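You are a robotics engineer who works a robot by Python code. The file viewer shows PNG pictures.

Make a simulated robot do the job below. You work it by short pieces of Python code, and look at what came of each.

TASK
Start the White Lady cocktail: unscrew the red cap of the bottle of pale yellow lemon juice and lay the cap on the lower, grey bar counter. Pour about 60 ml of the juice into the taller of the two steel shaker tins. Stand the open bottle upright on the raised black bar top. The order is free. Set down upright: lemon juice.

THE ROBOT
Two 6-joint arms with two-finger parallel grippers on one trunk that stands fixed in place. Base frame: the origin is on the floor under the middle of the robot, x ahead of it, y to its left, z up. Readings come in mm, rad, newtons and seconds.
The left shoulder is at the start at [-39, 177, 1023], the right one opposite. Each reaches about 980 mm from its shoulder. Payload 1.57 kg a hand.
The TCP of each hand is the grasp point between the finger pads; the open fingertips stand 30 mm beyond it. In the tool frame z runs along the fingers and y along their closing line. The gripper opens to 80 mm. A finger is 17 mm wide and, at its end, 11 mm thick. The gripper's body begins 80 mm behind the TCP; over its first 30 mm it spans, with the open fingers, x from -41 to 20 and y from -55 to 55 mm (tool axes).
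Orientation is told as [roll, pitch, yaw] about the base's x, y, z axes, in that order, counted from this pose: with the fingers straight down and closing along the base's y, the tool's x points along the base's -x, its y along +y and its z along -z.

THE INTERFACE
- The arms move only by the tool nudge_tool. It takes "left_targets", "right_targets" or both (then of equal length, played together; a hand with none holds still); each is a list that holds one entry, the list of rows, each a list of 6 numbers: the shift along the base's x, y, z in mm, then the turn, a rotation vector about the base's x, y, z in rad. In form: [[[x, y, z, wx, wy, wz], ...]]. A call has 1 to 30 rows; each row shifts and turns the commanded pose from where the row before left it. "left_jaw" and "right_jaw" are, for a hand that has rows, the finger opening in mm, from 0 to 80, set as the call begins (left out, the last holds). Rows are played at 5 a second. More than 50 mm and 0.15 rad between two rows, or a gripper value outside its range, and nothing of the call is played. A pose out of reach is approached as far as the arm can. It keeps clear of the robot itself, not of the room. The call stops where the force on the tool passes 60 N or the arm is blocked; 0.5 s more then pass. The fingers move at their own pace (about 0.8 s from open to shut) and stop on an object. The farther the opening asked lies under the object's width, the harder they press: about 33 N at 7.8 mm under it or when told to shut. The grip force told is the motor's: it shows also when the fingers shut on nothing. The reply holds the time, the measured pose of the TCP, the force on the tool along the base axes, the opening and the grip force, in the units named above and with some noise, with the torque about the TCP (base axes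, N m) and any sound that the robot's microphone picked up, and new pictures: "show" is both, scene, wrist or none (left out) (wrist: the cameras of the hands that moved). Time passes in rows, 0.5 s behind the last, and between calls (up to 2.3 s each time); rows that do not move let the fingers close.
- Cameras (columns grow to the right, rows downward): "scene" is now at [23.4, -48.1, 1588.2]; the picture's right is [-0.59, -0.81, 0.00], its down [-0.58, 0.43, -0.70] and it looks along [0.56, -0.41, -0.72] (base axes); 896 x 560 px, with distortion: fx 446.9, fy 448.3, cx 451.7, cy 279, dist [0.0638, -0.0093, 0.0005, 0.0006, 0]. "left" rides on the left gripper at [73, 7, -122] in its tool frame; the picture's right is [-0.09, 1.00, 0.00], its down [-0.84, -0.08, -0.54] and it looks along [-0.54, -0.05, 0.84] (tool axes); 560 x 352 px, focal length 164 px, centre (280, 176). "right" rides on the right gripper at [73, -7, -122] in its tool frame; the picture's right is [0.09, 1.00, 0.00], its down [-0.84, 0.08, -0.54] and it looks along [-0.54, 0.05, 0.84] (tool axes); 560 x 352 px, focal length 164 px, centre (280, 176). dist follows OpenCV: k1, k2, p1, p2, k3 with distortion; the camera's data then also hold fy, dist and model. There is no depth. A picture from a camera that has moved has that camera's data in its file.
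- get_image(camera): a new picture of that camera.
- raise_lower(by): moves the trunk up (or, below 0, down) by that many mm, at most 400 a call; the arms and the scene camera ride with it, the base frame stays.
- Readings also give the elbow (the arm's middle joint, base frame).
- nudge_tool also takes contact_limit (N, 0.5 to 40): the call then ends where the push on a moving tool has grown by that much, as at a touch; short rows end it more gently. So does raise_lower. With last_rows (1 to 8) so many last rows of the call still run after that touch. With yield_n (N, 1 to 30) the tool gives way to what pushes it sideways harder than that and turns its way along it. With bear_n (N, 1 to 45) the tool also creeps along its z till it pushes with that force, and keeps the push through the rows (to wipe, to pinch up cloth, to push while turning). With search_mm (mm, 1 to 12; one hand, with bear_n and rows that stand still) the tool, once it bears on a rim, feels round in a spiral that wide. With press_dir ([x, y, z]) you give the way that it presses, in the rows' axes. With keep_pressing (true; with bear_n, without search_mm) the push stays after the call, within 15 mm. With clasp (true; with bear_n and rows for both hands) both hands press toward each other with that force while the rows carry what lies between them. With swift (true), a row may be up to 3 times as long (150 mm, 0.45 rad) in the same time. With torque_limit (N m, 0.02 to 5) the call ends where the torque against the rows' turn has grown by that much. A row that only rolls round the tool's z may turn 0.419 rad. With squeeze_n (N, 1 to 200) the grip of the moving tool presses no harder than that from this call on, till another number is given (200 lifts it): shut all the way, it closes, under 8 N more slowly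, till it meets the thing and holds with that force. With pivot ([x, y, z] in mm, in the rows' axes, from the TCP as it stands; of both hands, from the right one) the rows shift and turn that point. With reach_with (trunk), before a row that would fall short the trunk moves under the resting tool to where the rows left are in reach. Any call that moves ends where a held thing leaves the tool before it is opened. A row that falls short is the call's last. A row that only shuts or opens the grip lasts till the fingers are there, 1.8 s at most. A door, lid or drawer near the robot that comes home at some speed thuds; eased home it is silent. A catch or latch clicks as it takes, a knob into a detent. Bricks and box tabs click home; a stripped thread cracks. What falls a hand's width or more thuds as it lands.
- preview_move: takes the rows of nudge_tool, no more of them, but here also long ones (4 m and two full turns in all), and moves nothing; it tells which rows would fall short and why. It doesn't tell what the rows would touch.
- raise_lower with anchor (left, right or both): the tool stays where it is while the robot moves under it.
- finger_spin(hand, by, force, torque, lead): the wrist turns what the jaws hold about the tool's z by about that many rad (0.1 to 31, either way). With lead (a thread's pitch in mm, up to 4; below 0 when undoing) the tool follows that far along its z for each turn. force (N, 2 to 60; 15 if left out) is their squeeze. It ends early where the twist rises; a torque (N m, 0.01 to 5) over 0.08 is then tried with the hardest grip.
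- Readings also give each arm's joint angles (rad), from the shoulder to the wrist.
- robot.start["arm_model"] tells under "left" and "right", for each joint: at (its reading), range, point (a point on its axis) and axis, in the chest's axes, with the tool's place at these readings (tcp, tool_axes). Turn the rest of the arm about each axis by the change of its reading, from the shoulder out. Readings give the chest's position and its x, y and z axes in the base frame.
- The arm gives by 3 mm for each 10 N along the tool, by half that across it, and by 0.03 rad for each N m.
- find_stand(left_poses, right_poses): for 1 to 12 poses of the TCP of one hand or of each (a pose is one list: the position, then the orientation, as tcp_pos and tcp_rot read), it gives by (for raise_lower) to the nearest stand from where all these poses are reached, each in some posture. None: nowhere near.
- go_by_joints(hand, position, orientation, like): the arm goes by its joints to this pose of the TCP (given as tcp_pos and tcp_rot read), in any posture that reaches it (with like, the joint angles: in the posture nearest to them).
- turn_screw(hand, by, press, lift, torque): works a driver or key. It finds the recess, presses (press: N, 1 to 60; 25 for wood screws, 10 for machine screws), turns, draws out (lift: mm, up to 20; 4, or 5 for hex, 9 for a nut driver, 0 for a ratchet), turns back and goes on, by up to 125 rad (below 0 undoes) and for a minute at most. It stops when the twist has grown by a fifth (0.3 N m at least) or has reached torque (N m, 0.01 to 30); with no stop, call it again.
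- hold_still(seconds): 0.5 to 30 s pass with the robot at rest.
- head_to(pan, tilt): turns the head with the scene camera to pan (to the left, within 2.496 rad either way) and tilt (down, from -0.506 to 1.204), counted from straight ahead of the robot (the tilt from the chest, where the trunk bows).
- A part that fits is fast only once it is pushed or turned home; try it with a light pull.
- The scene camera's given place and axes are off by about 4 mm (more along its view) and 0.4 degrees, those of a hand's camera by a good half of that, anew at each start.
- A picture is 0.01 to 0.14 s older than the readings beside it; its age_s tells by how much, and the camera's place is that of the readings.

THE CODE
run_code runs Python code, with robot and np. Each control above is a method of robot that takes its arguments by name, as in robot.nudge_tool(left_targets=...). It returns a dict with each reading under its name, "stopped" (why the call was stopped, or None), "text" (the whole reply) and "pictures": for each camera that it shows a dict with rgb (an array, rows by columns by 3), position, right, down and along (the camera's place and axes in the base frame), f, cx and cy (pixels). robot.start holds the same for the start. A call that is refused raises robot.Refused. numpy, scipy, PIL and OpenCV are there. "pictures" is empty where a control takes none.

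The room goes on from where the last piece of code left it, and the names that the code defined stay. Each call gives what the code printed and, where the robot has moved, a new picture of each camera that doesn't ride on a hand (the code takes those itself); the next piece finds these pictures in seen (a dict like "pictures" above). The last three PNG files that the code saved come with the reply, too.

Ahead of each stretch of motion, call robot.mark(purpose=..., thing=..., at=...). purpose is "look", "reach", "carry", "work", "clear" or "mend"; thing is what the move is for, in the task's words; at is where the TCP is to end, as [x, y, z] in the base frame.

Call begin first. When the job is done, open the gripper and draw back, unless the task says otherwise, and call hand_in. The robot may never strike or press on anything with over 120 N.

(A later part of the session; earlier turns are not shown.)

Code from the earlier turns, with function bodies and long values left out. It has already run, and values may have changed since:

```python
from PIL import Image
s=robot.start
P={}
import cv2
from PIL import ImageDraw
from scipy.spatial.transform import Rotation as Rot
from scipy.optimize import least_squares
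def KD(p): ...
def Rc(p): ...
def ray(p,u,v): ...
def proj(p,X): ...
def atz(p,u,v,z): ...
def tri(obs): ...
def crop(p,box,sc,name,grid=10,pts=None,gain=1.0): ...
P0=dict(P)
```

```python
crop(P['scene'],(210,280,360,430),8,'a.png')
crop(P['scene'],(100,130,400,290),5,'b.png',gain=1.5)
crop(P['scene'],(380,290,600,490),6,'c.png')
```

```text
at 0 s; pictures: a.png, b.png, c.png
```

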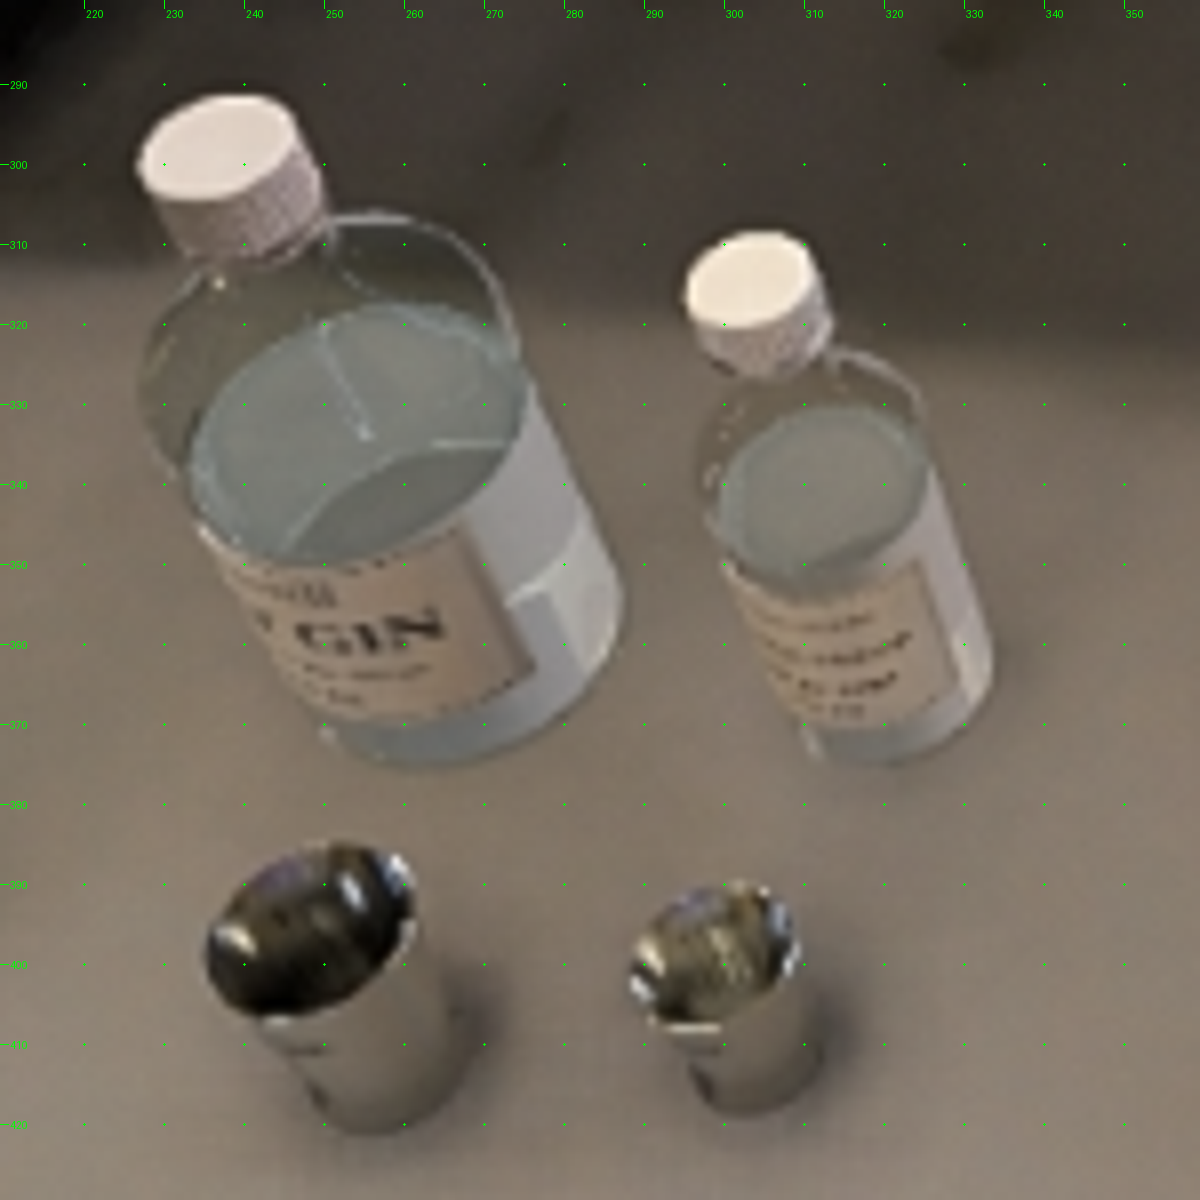

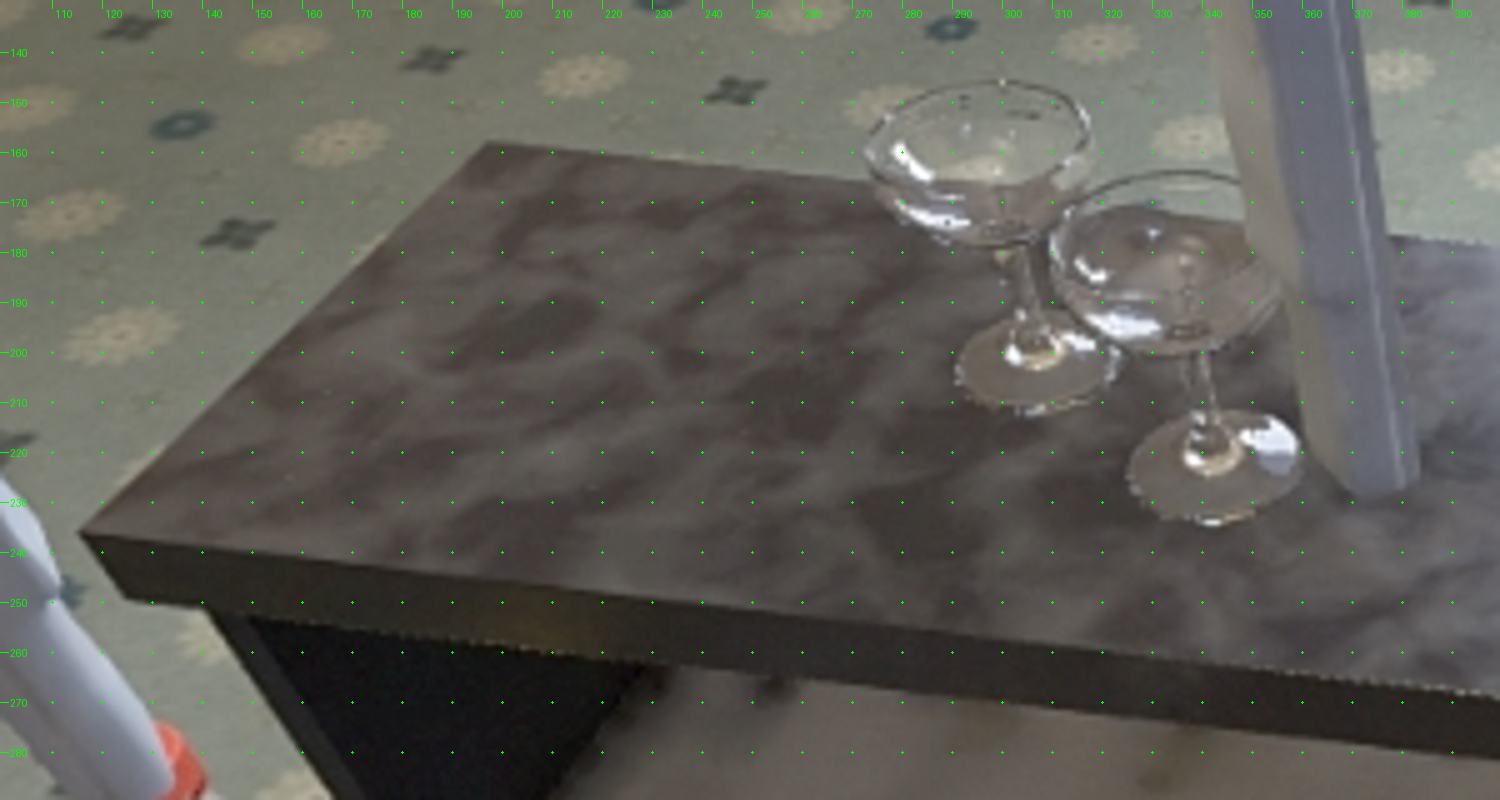

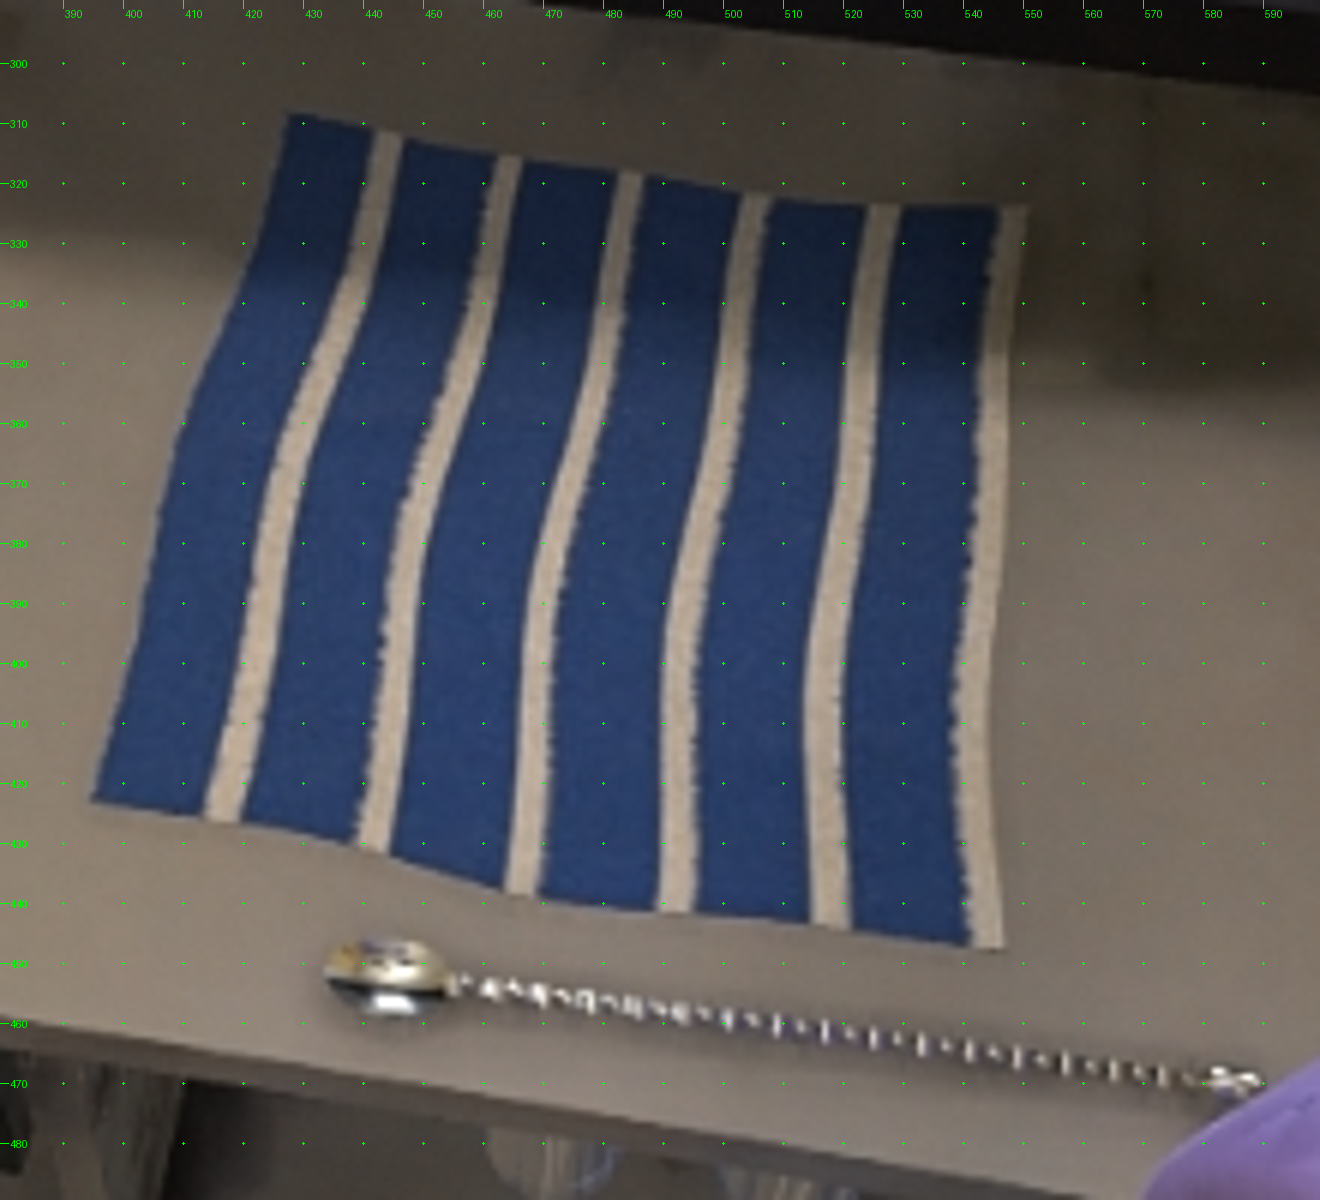

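```python
S,L,R=P0['scene'],P0['left'],P0['right']
print('gin cap',tri([(S,236.5,297.8),(L,261.7,195.8),(R,302,204)]))
print('syrup cap',tri([(S,303.3,314.4),(L,239.3,178),(R,285.1,184.7)]))
print('red cap top',tri([(L,298.7,219.3),(R,326.4,228.7)]))
print('juice surf',tri([(S,154,321.5),(L,297,202),(R,322.2,212)]))
print('sec cap',tri([(S,106.5,309),(L,303.7,206.3)]))
print('sec surf',tri([(S,157.5,366.5),(L,299.8,183)]))
print('corner grey',tri([(S,102,419),(L,321.7,174)]))
print('bar corner',tri([(S,115.5,236.2),(L,295.8,238.7)]))
print('cloth',tri([(S,394.6,423),(R,276,126.3),(L,222,118)]))
print('cloth',tri([(S,546.8,447.5),(R,228.2,68.5),(L,152.5,65.5)]))
print('cloth',tri([(S,550.8,323.7),(R,183.3,117),(L,130,125.5)]))
print('tall rim',tri([(S,447.5,127),(L,110.4,241.8)]))
print('short rim',tri([(S,589.5,204.7),(R,117.3,140.5),(L,15,155.5)]))
print('jig',tri([(S,248.5,395.7),(L,273.6,157),(R,313.5,169.8)]))
print('jig2',tri([(S,298.7,398.7),(L,256.3,147),(R,300.6,157.3)]))
def fitcirc(obs,x0,z=None):
    def f(x):
        zz=x[3] if z is None else z
        r=[]
        for p,pts in obs:
            th=np.linspace(0,2*np.pi,720)
            C=proj(p,np.c_[x[0]+x[2]*np.cos(th),x[1]+x[2]*np.sin(th),zz+0*th])
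            for q in pts:
                r.append(cv2.pointPolygonTest(C.astype(np.float32).reshape(-1,1,2),(float(q[0]),float(q[1])),True))
        return np.array(r)
    s=least_squares(f,x0,diff_step=None,jac=lambda x:np.array([(f(x+e*.2)-f(x-e*.2))/.4 for e in np.eye(len(x))]).T)
    return s.x.round(1),np.sqrt(np.mean(s.fun**2)).round(2)
tallS=[(423.3,127),(428,120),(437,116.3),(450,115),(457,116),(427,134),(436,138),(447,139.2),(455,138.5)]
tallL=[(93.5,237),(100,232.7),(111,234),(120,238.3),(127,246.5),(120,251),(110,250),(103,247),(96,242)]
print('tall',fitcirc([(S,tallS),(L,tallL)],[560,-430,45,1230.]))
shS=[(563.7,201),(570,192.5),(585,189.7),(598,192),(609,198),(614,213),(605,218.7),(594,220),(580,217.5),(569,211)]
shR=[(98,131),(103,125),(109,124.3),(120,127),(133,138),(136.3,146),(134,154),(129,156.5),(122,156.3),(112,152.5),(102,143)]
shL=[(6,140.7),(18,145),(30,153),(36,161),(38,167),(33,171),(22,170.3),(13,167),(3,160)]
print('short',fitcirc([(S,shS),(L,shL),(R,shR)],[330,-500,45,1190.]))
```

```text
gin cap (array([716.7, -64. , 949.2]), [7.7, 2.8, 5.0])
syrup cap (array([ 638.6, -151.3,  914.7]), [6.1, 2.0, 4.4])
red cap top (array([873.3,  86.6, 948.9]), [1.0, 1.0])
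juice surf (array([865.2,  90.2, 841.1]), [8.1, 2.8, 5.4])
sec cap (array([ 668.2,   97.8, 1078.9]), [0.5, 0.5])
sec surf (array([703.2, 103.4, 892.5]), [1.4, 1.4])
corner grey (array([705. , 214.9, 830.1]), [2.5, 2.5])
bar corner (array([ 870.9,   63.7, 1057.6]), [0.7, 0.7])
cloth (array([ 425.1, -211.8,  749.9]), [8.8, 4.8, 4.2])
cloth (array([ 215.2, -418.2,  748.6]), [6.3, 3.2, 3.7])
cloth (array([ 418.8, -632.2,  753.5]), [3.5, 2.5, 1.5])
tall rim (array([ 672.4, -514.8, 1174.1]), [0.7, 0.7])
short rim (array([ 387.4, -605.9, 1126.9]), [1.6, 0.1, 1.5])
jig (array([611. ,  -5.1, 803.6]), [8.6, 3.7, 5.3])
jig2 (array([556.8, -79. , 790.4]), [8.4, 2.9, 6.2])
tall (array([ 677.1, -518.1,   46.4, 1172.3]), np.float64(0.23))
short (array([ 388.5, -605.5,   42.4, 1127.3]), np.float64(0.74))
at 0 s; pictures: none, as the robot has not moved
```

```python
R0=np.diag([-1.,1,-1])
def rpy2R(r): return Rot.from_euler('xyz',r).as_matrix()@R0
def R2rpy(M): return Rot.from_matrix(M@R0.T).as_euler('xyz')
def Rz(a): return Rot.from_rotvec([0,0,a]).as_matrix()
def Ry(a): return Rot.from_rotvec([0,a,0]).as_matrix()
def Rx(a): return Rot.from_rotvec([a,0,0]).as_matrix()
def side(yaw,pitch=0,up=True):
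    # tool z heading yaw, pitched down by pitch; tool x (camera side) up
    z=np.array([np.cos(yaw)*np.cos(pitch),np.sin(yaw)*np.cos(pitch),-np.sin(pitch)])
    x=np.array([np.cos(yaw)*np.sin(pitch),np.sin(yaw)*np.sin(pitch),np.cos(pitch)])*(1 if up else -1)
    return np.c_[x,np.cross(z,x),z]
def pose(p,M): return [float(a) for a in list(p)+list(R2rpy(M))]
d=np.radians
import warnings; warnings.filterwarnings('ignore')
r=robot.find_stand(left_poses=[pose([865,88,840],side(d(-45),d(10)))]); print(r)
for yaw in [-30,-45,-60,-75,-90]:
  for pit in [0,20]:
    r=robot.find_stand(left_poses=[pose([865,88,840],side(d(yaw),d(pit)))]); print(yaw,pit,r.get('by'))
for pit in [90,70,50,30]:
    r=robot.find_stand(left_poses=[pose([865,88,945],side(d(-5),d(pit)))]); print('cap',pit,r.get('by'))
for yaw in [20,45,60]:
    r=robot.find_stand(right_poses=[pose([865,88,860],side(d(yaw),d(10)))]); print('R',yaw,r.get('by'))
```

```text
{'stopped': None, 'text': 'by: None', 'by': None, 'pictures': {}}
-30 0 None
-30 20 None
-45 0 None
-45 20 None
-60 0 None
-60 20 None
-75 0 None
-75 20 None
-90 0 None
-90 20 None
cap 90 None
cap 70 None
cap 50 None
cap 30 None
R 20 None
R 45 None
R 60 None
at 0 s; pictures: scene
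```

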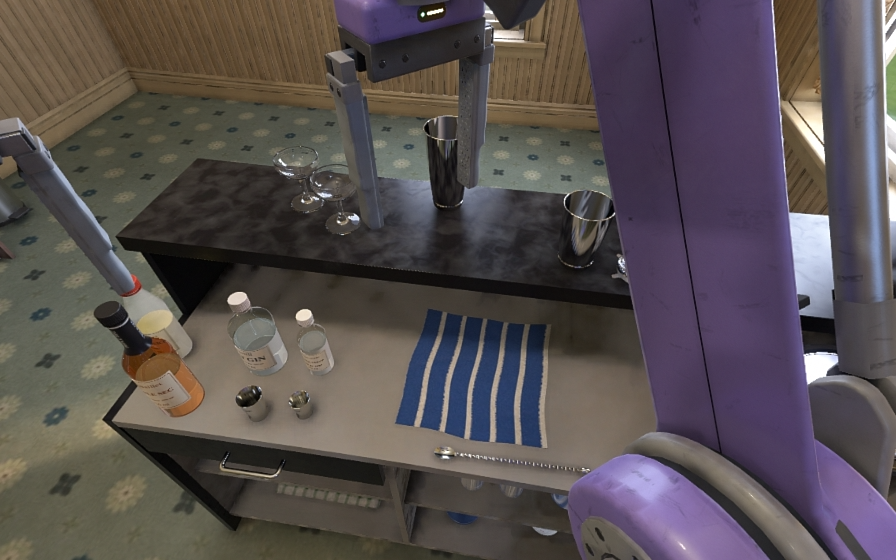

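```python
for yaw,pit in [(-5,0),(-5,20),(-30,10),(-45,10),(-5,60),(-5,90)]:
    out=[]
    for x in range(600,960,30):
        r=robot.find_stand(left_poses=[pose([x,88,860 if pit<50 else 950],side(d(yaw),d(pit)))]); out.append((x,r.get('by')))
    print(yaw,pit,out)
def ortho(p,z,xr,yr,s):
    xs=np.arange(xr[1],xr[0],-s); ys=np.arange(yr[1],yr[0],-s)
    X,Y=np.meshgrid(xs,ys,indexing='ij')
    pts=np.c_[X.ravel(),Y.ravel(),np.full(X.size,z)]
    uv=proj(p,pts)-0.5
    bad=((pts-p['position'])@p['along'])<50
    uv[bad]=-100
    uv=uv.reshape(X.shape+(2,)).astype(np.float32)
    return cv2.remap(p['rgb'],uv[...,0],uv[...,1],cv2.INTER_CUBIC)
ims=[ortho(p,0,(0,3000),(-2500,1200),5) for p in (S,L,R)]
for n,i in zip('abc',ims): Image.fromarray(i).save(n+'.png')
```

```text
-5 0 [(600, -100.0), (630, 0.0), (660, 0.0), (690, 0.0), (720, 0.0), (750, 0.0), (780, 0.0), (810, 0.0), (840, 0.0), (870, 0.0), (900, None), (930, None)]
-5 20 [(600, 0.0), (630, 0.0), (660, 0.0), (690, 0.0), (720, 0.0), (750, 0.0), (780, 0.0), (810, 0.0), (840, 0.0), (870, None), (900, None), (930, None)]
-30 10 [(600, 0.0), (630, 0.0), (660, 0.0), (690, 0.0), (720, 0.0), (750, 0.0), (780, 0.0), (810, 0.0), (840, 0.0), (870, None), (900, None), (930, None)]
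-45 10 [(600, 0.0), (630, 0.0), (660, 0.0), (690, 0.0), (720, 0.0), (750, 0.0), (780, 0.0), (810, 0.0), (840, None), (870, None), (900, None), (930, None)]
-5 60 [(600, -300.0), (630, -300.0), (660, None), (690, None), (720, None), (750, None), (780, None), (810, None), (840, None), (870, None), (900, None), (930, None)]
-5 90 [(600, None), (630, None), (660, None), (690, None), (720, None), (750, None), (780, None), (810, None), (840, None), (870, None), (900, None), (930, None)]
at 0 s; pictures: scene, a.png, b.png, c.png
```

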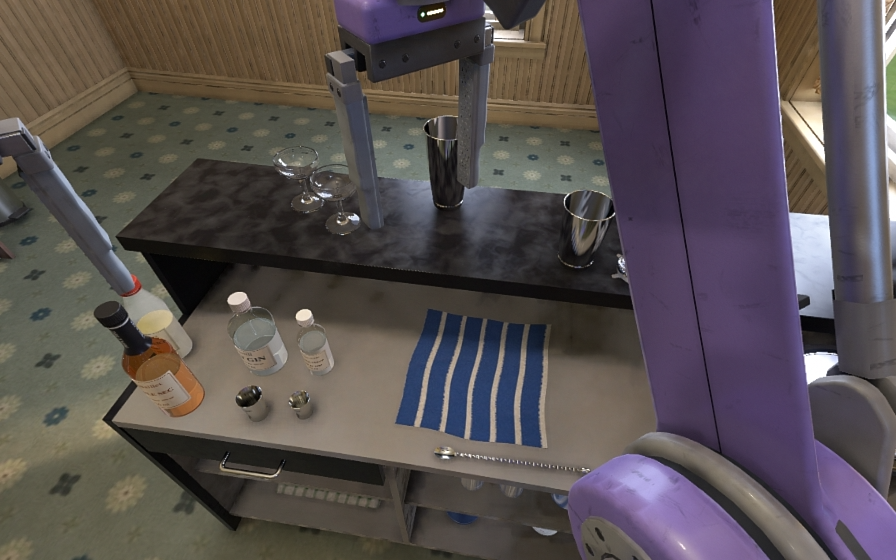

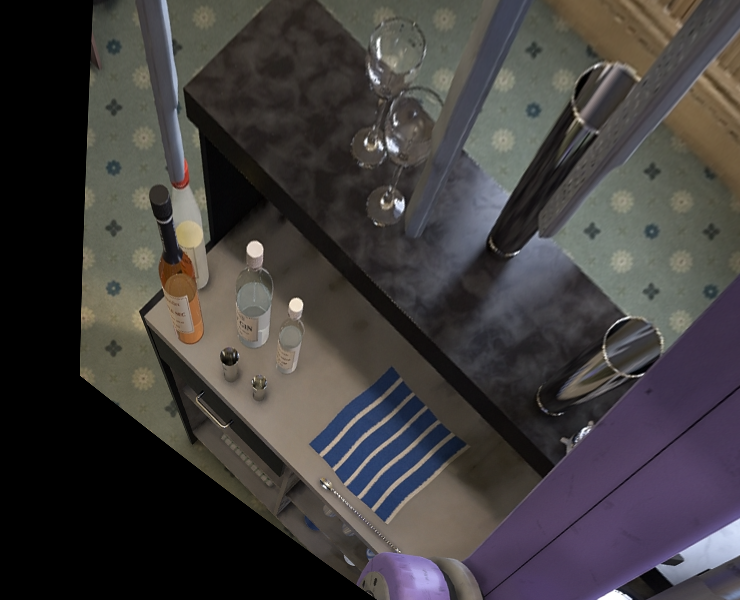

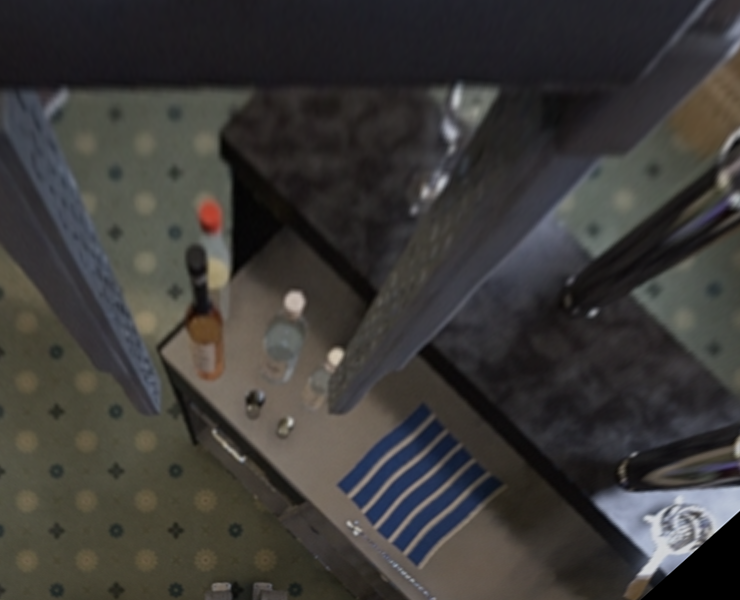

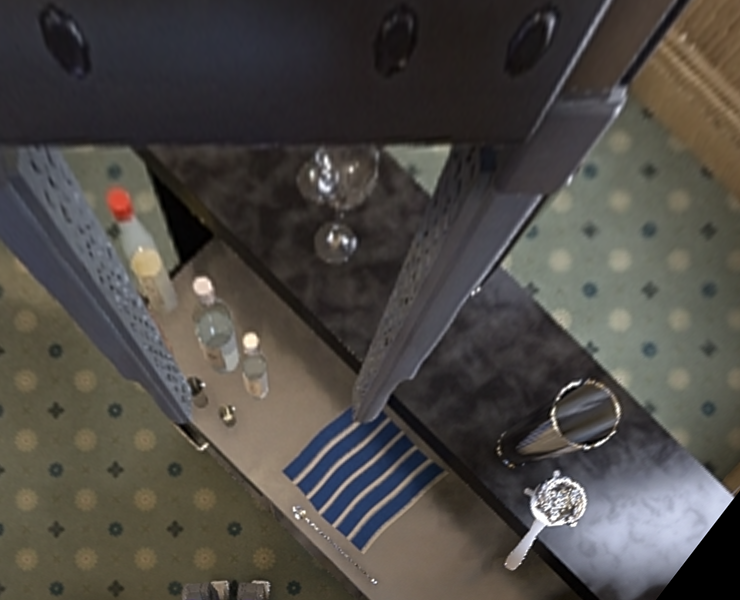

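```python
def lattice_pts(p,lat,show=None):
    x0,y0,px,py=lat; out=[]
    H,W=p['rgb'].shape[:2]
    for i2 in range(-12,22):
      for j2 in range(-24,20):
        if (i2+j2)%2: continue
        X=np.array([x0+i2*px/2,y0+j2*py/2,0]); dv=X-p['position']
        if dv@p['along']<0.3*np.linalg.norm(dv) or np.linalg.norm(dv)>3500: continue
        if 'dist' in p and dv@p['along']<0.6*np.linalg.norm(dv): continue
        u,v=proj(p,X)[0]
        if not(8<u<W-8 and 8<v<H-8): continue
        pa=ortho(p,0,(X[0]-102,X[0]+100),(X[1]-102,X[1]+100),4).astype(float)
        g=pa.mean(2); n=g.shape[0]; ii,jj=np.mgrid[:n,:n]; c=np.array([25.,25.]); sg=-1 if i2%2==0 else 1
        ok=True
        for it in range(6):
            rr=np.hypot(ii-c[0],jj-c[1])*4
            ring=(rr>72)&(rr<92); bg=np.median(g[ring]); 
            w=np.clip(sg*(g-bg)/max(bg,1)-0.06,0,0.15)*(rr<75)
            if w.sum()<8: ok=False;break
            c=np.array([(w*ii).sum(),(w*jj).sum()])/w.sum()
        if not ok: continue
        col=np.median(pa[ring],0)
        if g[ring].std()/bg>0.06 or col[1]<col[0]*0.95 or col[1]<col[2]*1.03 or np.hypot(*(c-25))>10: continue
        Xm=np.array([X[0]+100-4*c[0],X[1]+100-4*c[1],0])
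        out.append((i2,j2,*proj(p,Xm)[0]))
    out=np.array(out)
    if show: crop(p,(0,0,W,H),2,show,grid=0,pts=out[:,2:]-.5)
    return out
lat0=[352,25,298,298]
LP=[lattice_pts(p,lat0,n+'.png') for p,n in zip((S,L,R),'abc')]
print([len(a) for a in LP])
```

```text
[17, 67, 60]
at 0 s; pictures: a.png, b.png, c.png
```

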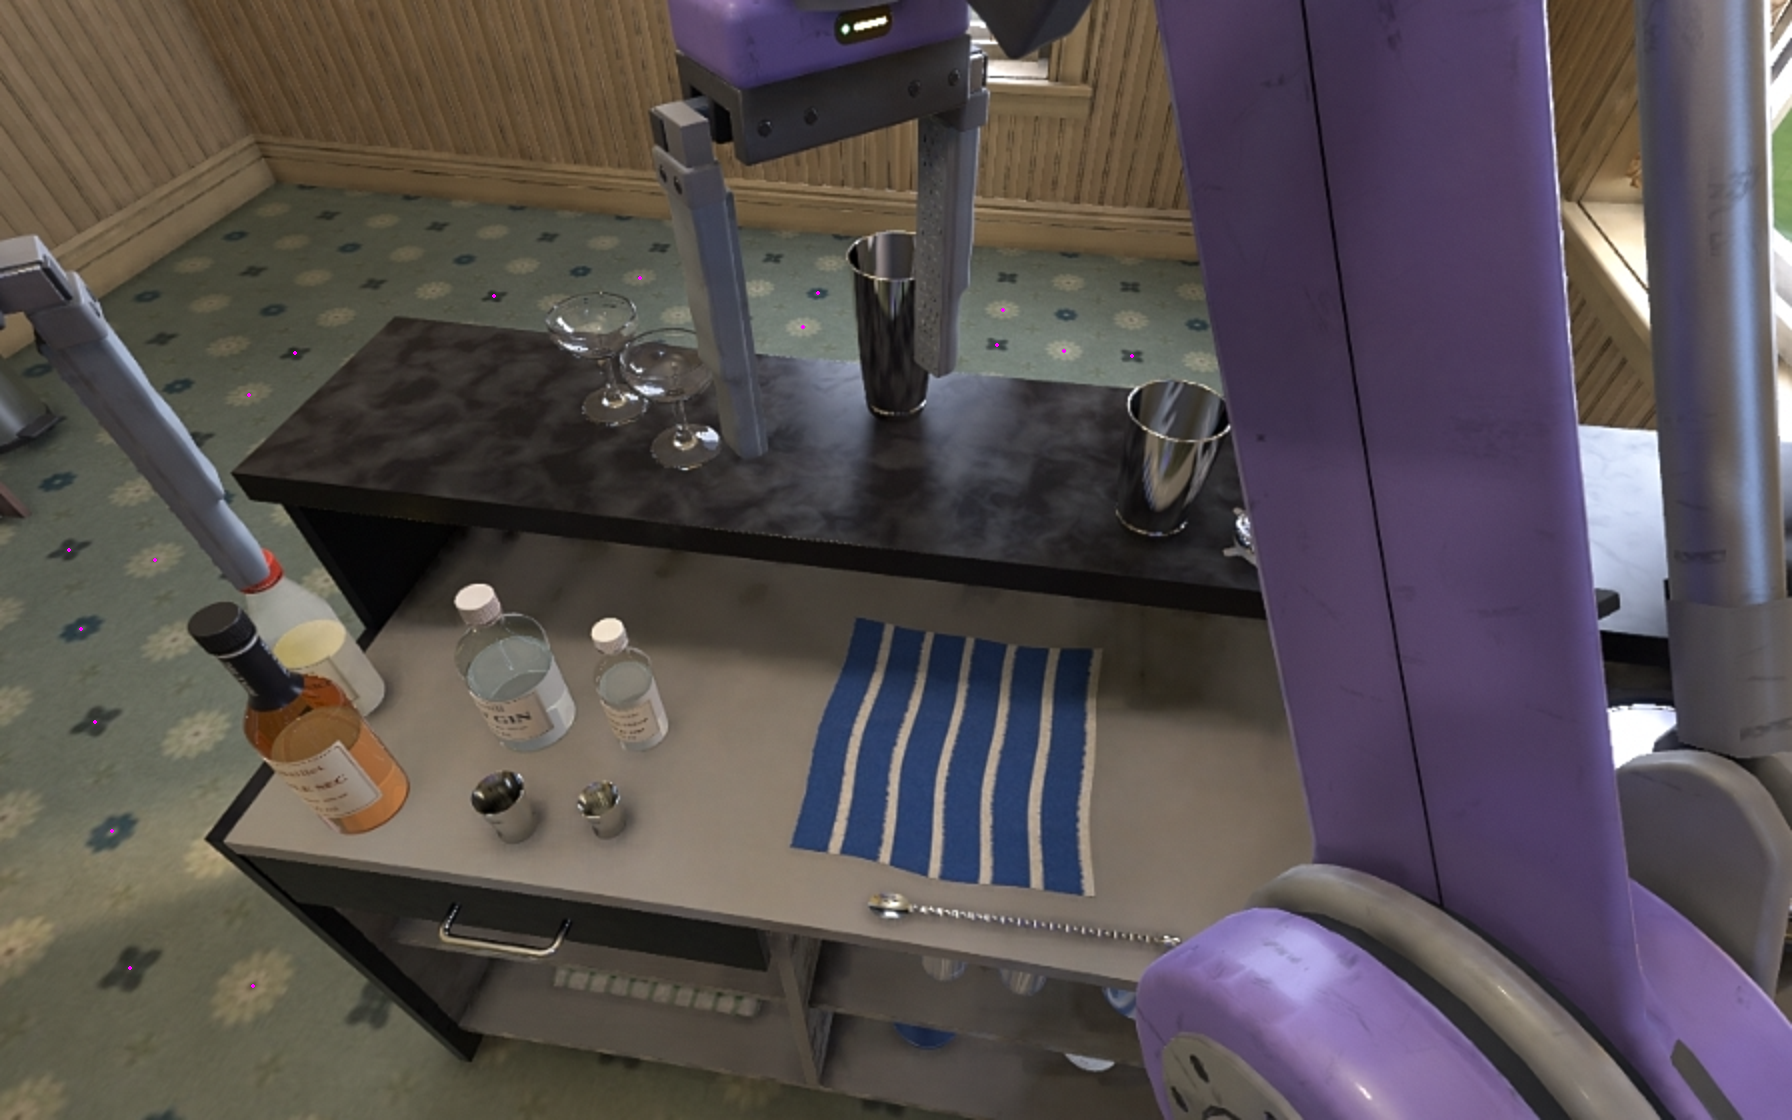

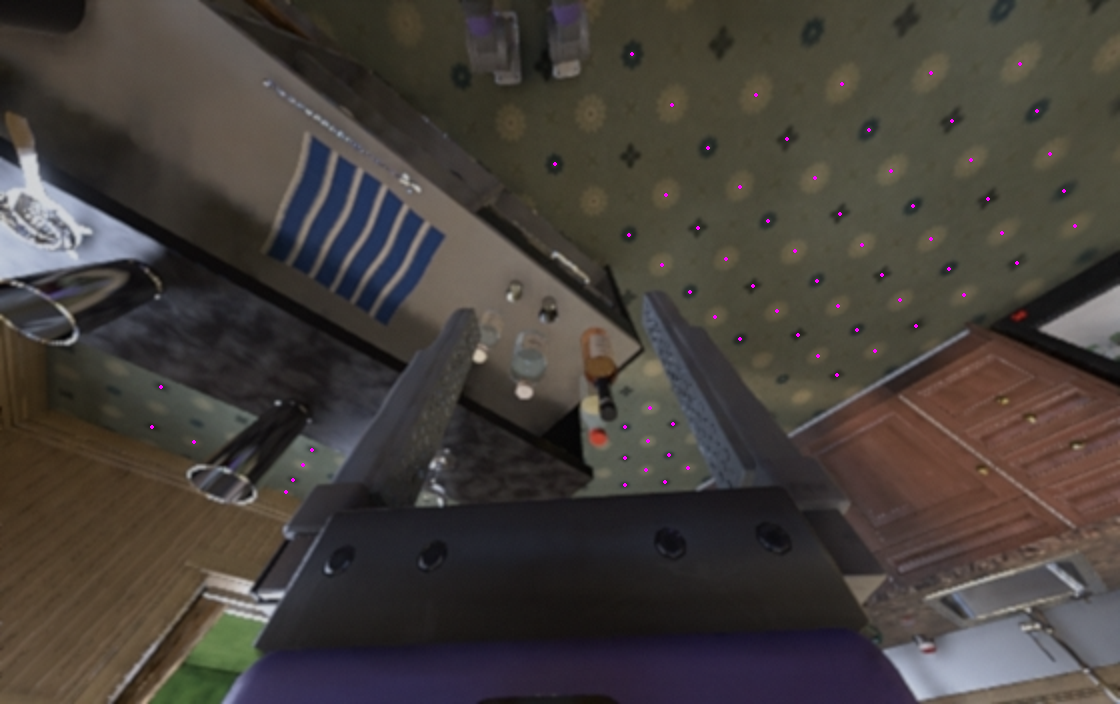

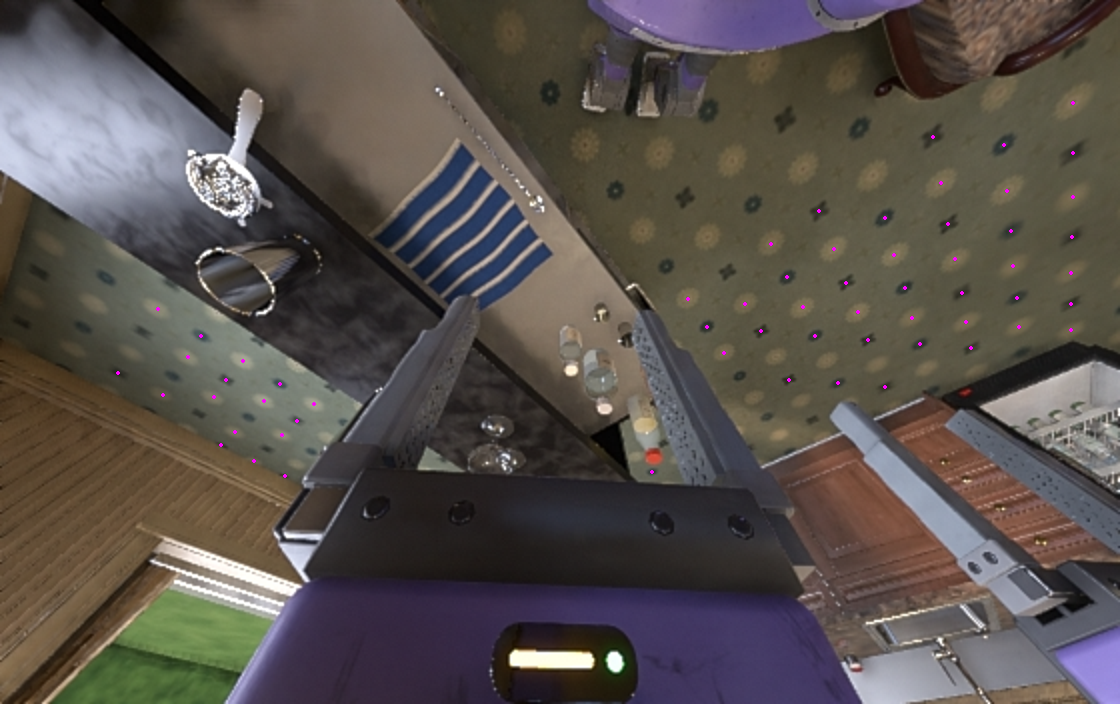

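```python
def corr(p,c):
    q=dict(p); M=Rc(p); U,_,Vt=np.linalg.svd(M); M=U@Vt
    q['position']=np.array(p['position'])+M.T@c[:3]
    M2=Rot.from_rotvec(np.array(c[3:6])*1e-3).as_matrix()@M
    q['right'],q['down'],q['along']=M2
    return q
feat={'gin':[(0,236.5,297.8),(1,261.7,195.8),(2,302,204)],
'syrup':[(0,303.3,314.4),(1,239.3,178),(2,285.1,184.7)],
'red':[(1,298.7,219.3),(2,326.4,228.7)],
'juice':[(0,154,321.5),(1,297,202),(2,322.2,212)],
'seccap':[(0,106.5,309),(1,303.7,206.3)],
'secsurf':[(0,157.5,366.5),(1,299.8,183)],
'corner':[(0,102,419),(1,321.7,174)],
'barcorner':[(0,115.5,236.2),(1,295.8,238.7)],
'cl1':[(0,394.6,423),(2,276,126.3),(1,222,118)],
'cl2':[(0,546.8,447.5),(2,228.2,68.5),(1,152.5,65.5)],
'cl3':[(0,550.8,323.7),(2,183.3,117),(1,130,125.5)],
'jig':[(0,248.5,395.7),(1,273.6,157),(2,313.5,169.8)],
'jig2':[(0,298.7,398.7),(1,256.3,147),(2,300.6,157.3)]}
cams=[S,L,R]
X0=np.array([tri([(cams[c],u+.5,v+.5) for c,u,v in o])[0] for o in feat.values()])
def res(x,parts=False):
    cs=[corr(cams[i],x[6*i:6*i+6]) for i in range(3)]
    lat=x[18:23]; X=x[23:].reshape(-1,3); r=[]
    for c,a in zip(cs,LP):
        W=np.c_[a[:,0]*lat[2]/2,a[:,1]*lat[3]/2,0*a[:,0]]@Rz(lat[4]*1e-3).T+[lat[0],lat[1],0]
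        r.append((proj(c,W)-a[:,2:]).ravel()/0.3)
    rr=[]
    for Xi,o in zip(X,feat.values()):
        for c,u,v in o: rr+=list((proj(cs[c],Xi)[0]-[u+.5,v+.5])/0.4)
    r.append(np.array(rr))
    r.append(x[:18]/np.array([3,3,5,5,5,5]+[2,2,3,3,3,3]*2))
    return r if parts else np.concatenate(r)
s=least_squares(res,np.r_[np.zeros(18),lat0,0,X0.ravel()],loss='soft_l1')
np.set_printoptions(suppress=True,precision=3,linewidth=150)
print(s.x[:18].reshape(3,6),s.x[18:23]); print([np.sqrt(np.mean(a**2)) for a in res(s.x,True)])
for k,X in zip(feat,s.x[23:].reshape(-1,3)): print(k,X.round(1))
print(res(s.x,True)[3].reshape(-1,2).round(1).tolist())
```

```text
[[ 4.035 -1.738  7.178  1.531  0.626  6.722]
 [ 0.94  -1.201  4.319  0.784 -1.756 -2.742]
 [ 0.557  1.005 -5.524 -1.683  1.214 -0.587]] [354.14   30.273 297.465 297.401   1.59 ]
[np.float64(0.8133637782862735), np.float64(0.7578967019603802), np.float64(0.8484365560288708), np.float64(0.4833916880141309), np.float64(0.8900473572068626)]
gin [723.6 -62.8 940.5]
syrup [ 646.6 -152.3  902.6]
red [874.7  90.  950.6]
juice [871.1  91.9 833.9]
seccap [ 714.6  104.3 1033.3]
secsurf [749.6 110.4 833.9]
corner [754.1 232.5 762.7]
barcorner [ 945.9   69.3 1002.4]
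cl1 [ 430.7 -213.2  731. ]
cl2 [ 216.3 -425.4  731.7]
cl3 [ 426.7 -647.6  730.9]
jig [616.8  -3.2 792.9]
jig2 [563.2 -78.1 778.3]
[[0.2, -0.3], [0.6, -0.1], [0.2, -0.3], [-0.3, -0.1], [-0.0, -0.6], [-0.5, -0.1], [-0.0, 0.1], [0.0, -0.1], [-0.3, 0.0], [-0.5, -0.1], [-0.4, -0.1], [-0.1, 0.3], [-0.7, 0.6], [-0.1, 0.1], [-0.4, 0.3], [-0.1, 0.1], [-0.4, 0.2], [0.0, -0.2], [0.2, -0.3], [0.6, -0.4], [0.6, 0.6], [1.8, -1.1], [0.0, 0.1], [-0.1, 0.6], [-0.0, -0.4], [0.3, 0.4], [0.7, 0.4], [-0.5, 1.1], [0.2, -0.1], [0.4, 0.1], [0.3, -0.3], [0.2, -0.1], [0.4, -0.9], [0.1, 1.6]]
at 0 s; pictures: none, as the robot has not moved
```

```python
CC={'scene':s.x[0:6].copy(),'left':s.x[6:12].copy(),'right':s.x[12:18].copy()}; LAT=s.x[18:23].copy()
def fix(p,c):
    q=corr(p,CC[c]); q['cx']=p['cx']-.5; q['cy']=p['cy']-.5; return q
Sc,Lc,Rc_=fix(S,'scene'),fix(L,'left'),fix(R,'right')
def c2(px,box,sc): return [(box[0]+x/sc-.5,box[1]+y/sc-.5) for x,y in px]
b=(85,260)
print('sec base',fitcirc([(Sc,c2([(838,925),(825,985),(780,1048),(720,1085),(650,1104),(600,1098)],b,7))],[749,110,38.],z=730))
print('juice base',fitcirc([(Sc,c2([(750,580),(752,610),(735,645),(705,675),(686,688)],b,7))],[870,90,33.],z=730))
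print('juice surf',fitcirc([(Sc,c2([(615,400),(590,360),(535,348),(470,362),(400,405),(364,460),(390,505),(430,517),(500,505),(570,465)],b,7))],[870,90,33.],z=834))
for z in (990,1000,1010): print('sec cap',z,fitcirc([(Sc,c2([(62,372),(90,325),(140,297),(200,287),(242,305),(235,345),(180,392),(110,409),(75,398)],b,7))],[749,110,17.],z=z))
b=(210,280)
print('gin base',fitcirc([(Sc,c2([(624,600),(610,655),(560,718),(490,757),(420,770),(350,755)],b,8))],[724,-63,40.],z=730))
print('syr base',fitcirc([(Sc,c2([(993,660),(980,705),(940,748),(880,767),(825,757)],b,8))],[646,-152,28.],z=730))
b=(400,100)
for z in (990,1000,1010):
  print('tall base',z,fitcirc([(Sc,c2([(208,628),(235,650),(290,658),(345,645),(378,612)],b,6))],[680,-520,30.],z=z))
print('tall',fitcirc([(Sc,tallS),(Lc,tallL)],[670,-520,45,1170.]))
print('short',fitcirc([(Sc,shS),(Lc,shL),(Rc_,shR)],[388,-600,45,1120.]))
for n,uv in dict(c1=(115.5,236.2),c2=(196.8,158),e1=(400,268),e2=(428,180),e3=(560,193.5),coupe1=(307,202),coupe2=(342,222.7)).items(): print(n,atz(Sc,*uv,1000).round(0))
for n,uv in dict(corner=(111,420.5),fr=(380,458.7),fr2=(570,485),side=(182.5,325)).items(): print(n,atz(Sc,*uv,730).round(0))
def maxreach(hand,tgt,M,lo=-150,hi=100):
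    sh=np.array([-39,177 if hand=='left' else -177,0]); u=np.array(tgt,float)-sh; u[2]=0; u/=np.linalg.norm(u)
    by=None
    for i in range(7):
        m=(lo+hi)/2; r=robot.find_stand(**{hand+'_poses':[pose(np.array(tgt)+m*u,M)]})
        if r['by'] is None: hi=m
        else: lo=m;by=r['by']
    return round(lo),by
for yaw,pit,z in [(-5,0,850),(-5,0,940),(-5,7,940),(-30,0,940),(-45,0,940),(-45,0,850)]:
    print('L',yaw,pit,z,maxreach('left',[872,91,z],side(d(yaw),d(pit))))
for yaw,pit,z in [(16,0,850),(16,5,940),(28,5,940),(35,10,860)]:
    print('R',yaw,pit,z,maxreach('right',[872,91,z],side(d(yaw),d(pit))))
```

```text
sec base (array([731.7, 108.2,  37.4]), np.float64(0.17))
juice base (array([874. ,  91.1,  32.4]), np.float64(0.0))
juice surf (array([871.9,  90.5,  31.9]), np.float64(0.2))
sec cap 990 (array([769.1, 116.7,  18.6]), np.float64(0.2))
sec cap 1000 (array([756.6, 113.8,  18.3]), np.float64(0.2))
sec cap 1010 (array([744.1, 110.9,  18. ]), np.float64(0.2))
gin base (array([728.6, -62.1,  42.3]), np.float64(0.06))
syr base (array([ 645.2, -151.1,   27.4]), np.float64(0.09))
tall base 990 (array([ 688.4, -529. ,   33.5]), np.float64(0.17))
tall base 1000 (array([ 677.3, -521. ,   32.9]), np.float64(0.17))
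tall base 1010 (array([ 666.1, -513.1,   32.4]), np.float64(0.17))
tall (array([ 691.2, -531.6,   47.4, 1158.8]), np.float64(0.26))
short (array([ 396.8, -623.8,   43.8, 1112.4]), np.float64(0.45))
c1 [ 949.   70. 1000.]
c2 [1153. -131. 1000.]
e1 [ 558. -327. 1000.]
e2 [ 765. -529. 1000.]
e3 [ 551. -736. 1000.]
coupe1 [ 846. -270. 1000.]
coupe2 [ 740. -299. 1000.]
corner [769. 231. 730.]
fr [ 387. -154.  730.]
fr2 [ 144. -412.  730.]
side [939.  62. 730.]
L -5 0 850 (4, 0.0)
L -5 0 940 (20, 0.0)
L -5 7 940 (22, 0.0)
L -30 0 940 (-5, 0.0)
L -45 0 940 (-45, 0.0)
L -45 0 850 (-60, 0.0)
R 16 0 850 (-31, 0.0)
R 16 5 940 (-13, 0.0)
R 28 5 940 (-19, 0.0)
R 35 10 860 (-39, 0.0)
at 0 s; pictures: scene
```

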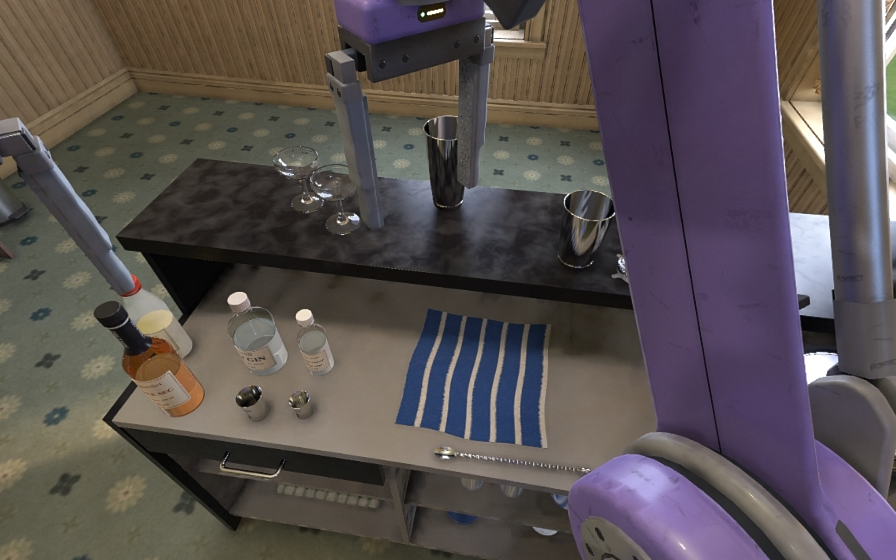

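```python
st=robot.start
def cur(h,r=None):
    r=r or st
    return np.array(r[h+'_tcp_pos'],float),rpy2R(r[h+'_tcp_rot'])
def rowsfrom(p0,M0,wps):
    rows=[]
    for p,M in wps:
        rows.append([float(a) for a in np.r_[np.array(p)-p0,Rot.from_matrix(M@M0.T).as_rotvec()]]); p0,M0=np.array(p,float),M
    return rows
def prev(h,wps):
    r=robot.preview_move(**{h+'_targets':[rowsfrom(*cur(h),wps)]}); return r
for up in (False,True):
  M=side(d(-35),0,up)
  r=prev('left',[([650,300,1150],side(0,0,False)),([700,280,1000],M),([872,91,940],M)]); print({k:v for k,v in r.items()})
for yaw,z in [(-35,940),(-40,940),(-45,940),(-50,940),(-35,850),(-40,850),(-45,850)]:
  M=side(d(yaw),0,True)
  r=prev('left',[([650,300,1150],side(0,0,False)),([700,280,1000],M),([872,91,z],M)]); print(yaw,z,r['text'])
```

```text
{'stopped': None, 'text': 'every row is in reach', 'every row is in reach': '', 'pictures': {}}
{'stopped': None, 'text': 'left hand would fall short: row 2, 3 (row 2: joint 6 at its end (1 is at the shoulder); short by 119.0 mm and 2.356 rad; another posture of the arm reaches the last pose; with reach_with the robot looks for a place from which the rows are in reach)', 'left hand would fall short': 'row 2, 3 (row 2: joint 6 at its end (1 is at the shoulder); short by 119.0 mm and 2.356 rad; another posture of the arm reaches the last pose; with reach_with the robot looks for a place from which the rows are in reach)', 'pictures': {}}
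-35 940 left hand would fall short: row 2, 3 (row 2: joint 6 at its end (1 is at the shoulder); short by 119.0 mm and 2.356 rad; another posture of the arm reaches the last pose; with reach_with the robot looks for a place from which the rows are in reach)
-40 940 left hand would fall short: row 2, 3 (row 2: joint 6 at its end (1 is at the shoulder); short by 119.0 mm and 2.356 rad; another posture of the arm reaches the last pose; with reach_with the robot looks for a place from which the rows are in reach)
-45 940 left hand would fall short: row 2, 3 (row 2: joint 6 at its end (1 is at the shoulder); short by 120.0 mm and 2.356 rad; no clear posture reaches the last pose from here; it does with the tool turned by [0.0, 0.0, 0.524] rad about the base axes; with reach_with the robot looks for a place from which the rows are in reach)
-50 940 left hand would fall short: row 2, 3 (row 2: joint 6 at its end (1 is at the shoulder); short by 122.0 mm and 2.409 rad; no clear posture reaches the last pose from here; with reach_with the robot looks for a place from which the rows are in reach)
-35 850 left hand would fall short: row 2, 3 (row 2: joint 6 at its end (1 is at the shoulder); short by 119.0 mm and 2.356 rad; no clear posture reaches the last pose from here; with reach_with the robot looks for a place from which the rows are in reach)
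-40 850 left hand would fall short: row 2, 3 (row 2: joint 6 at its end (1 is at the shoulder); short by 119.0 mm and 2.356 rad; no clear posture reaches the last pose from here; with reach_with the robot looks for a place from which the rows are in reach)
-45 850 left hand would fall short: row 2, 3 (row 2: joint 6 at its end (1 is at the shoulder); short by 120.0 mm and 2.356 rad; no clear posture reaches the last pose from here; with reach_with the robot looks for a place from which the rows are in reach)
at 0 s; pictures: scene
```

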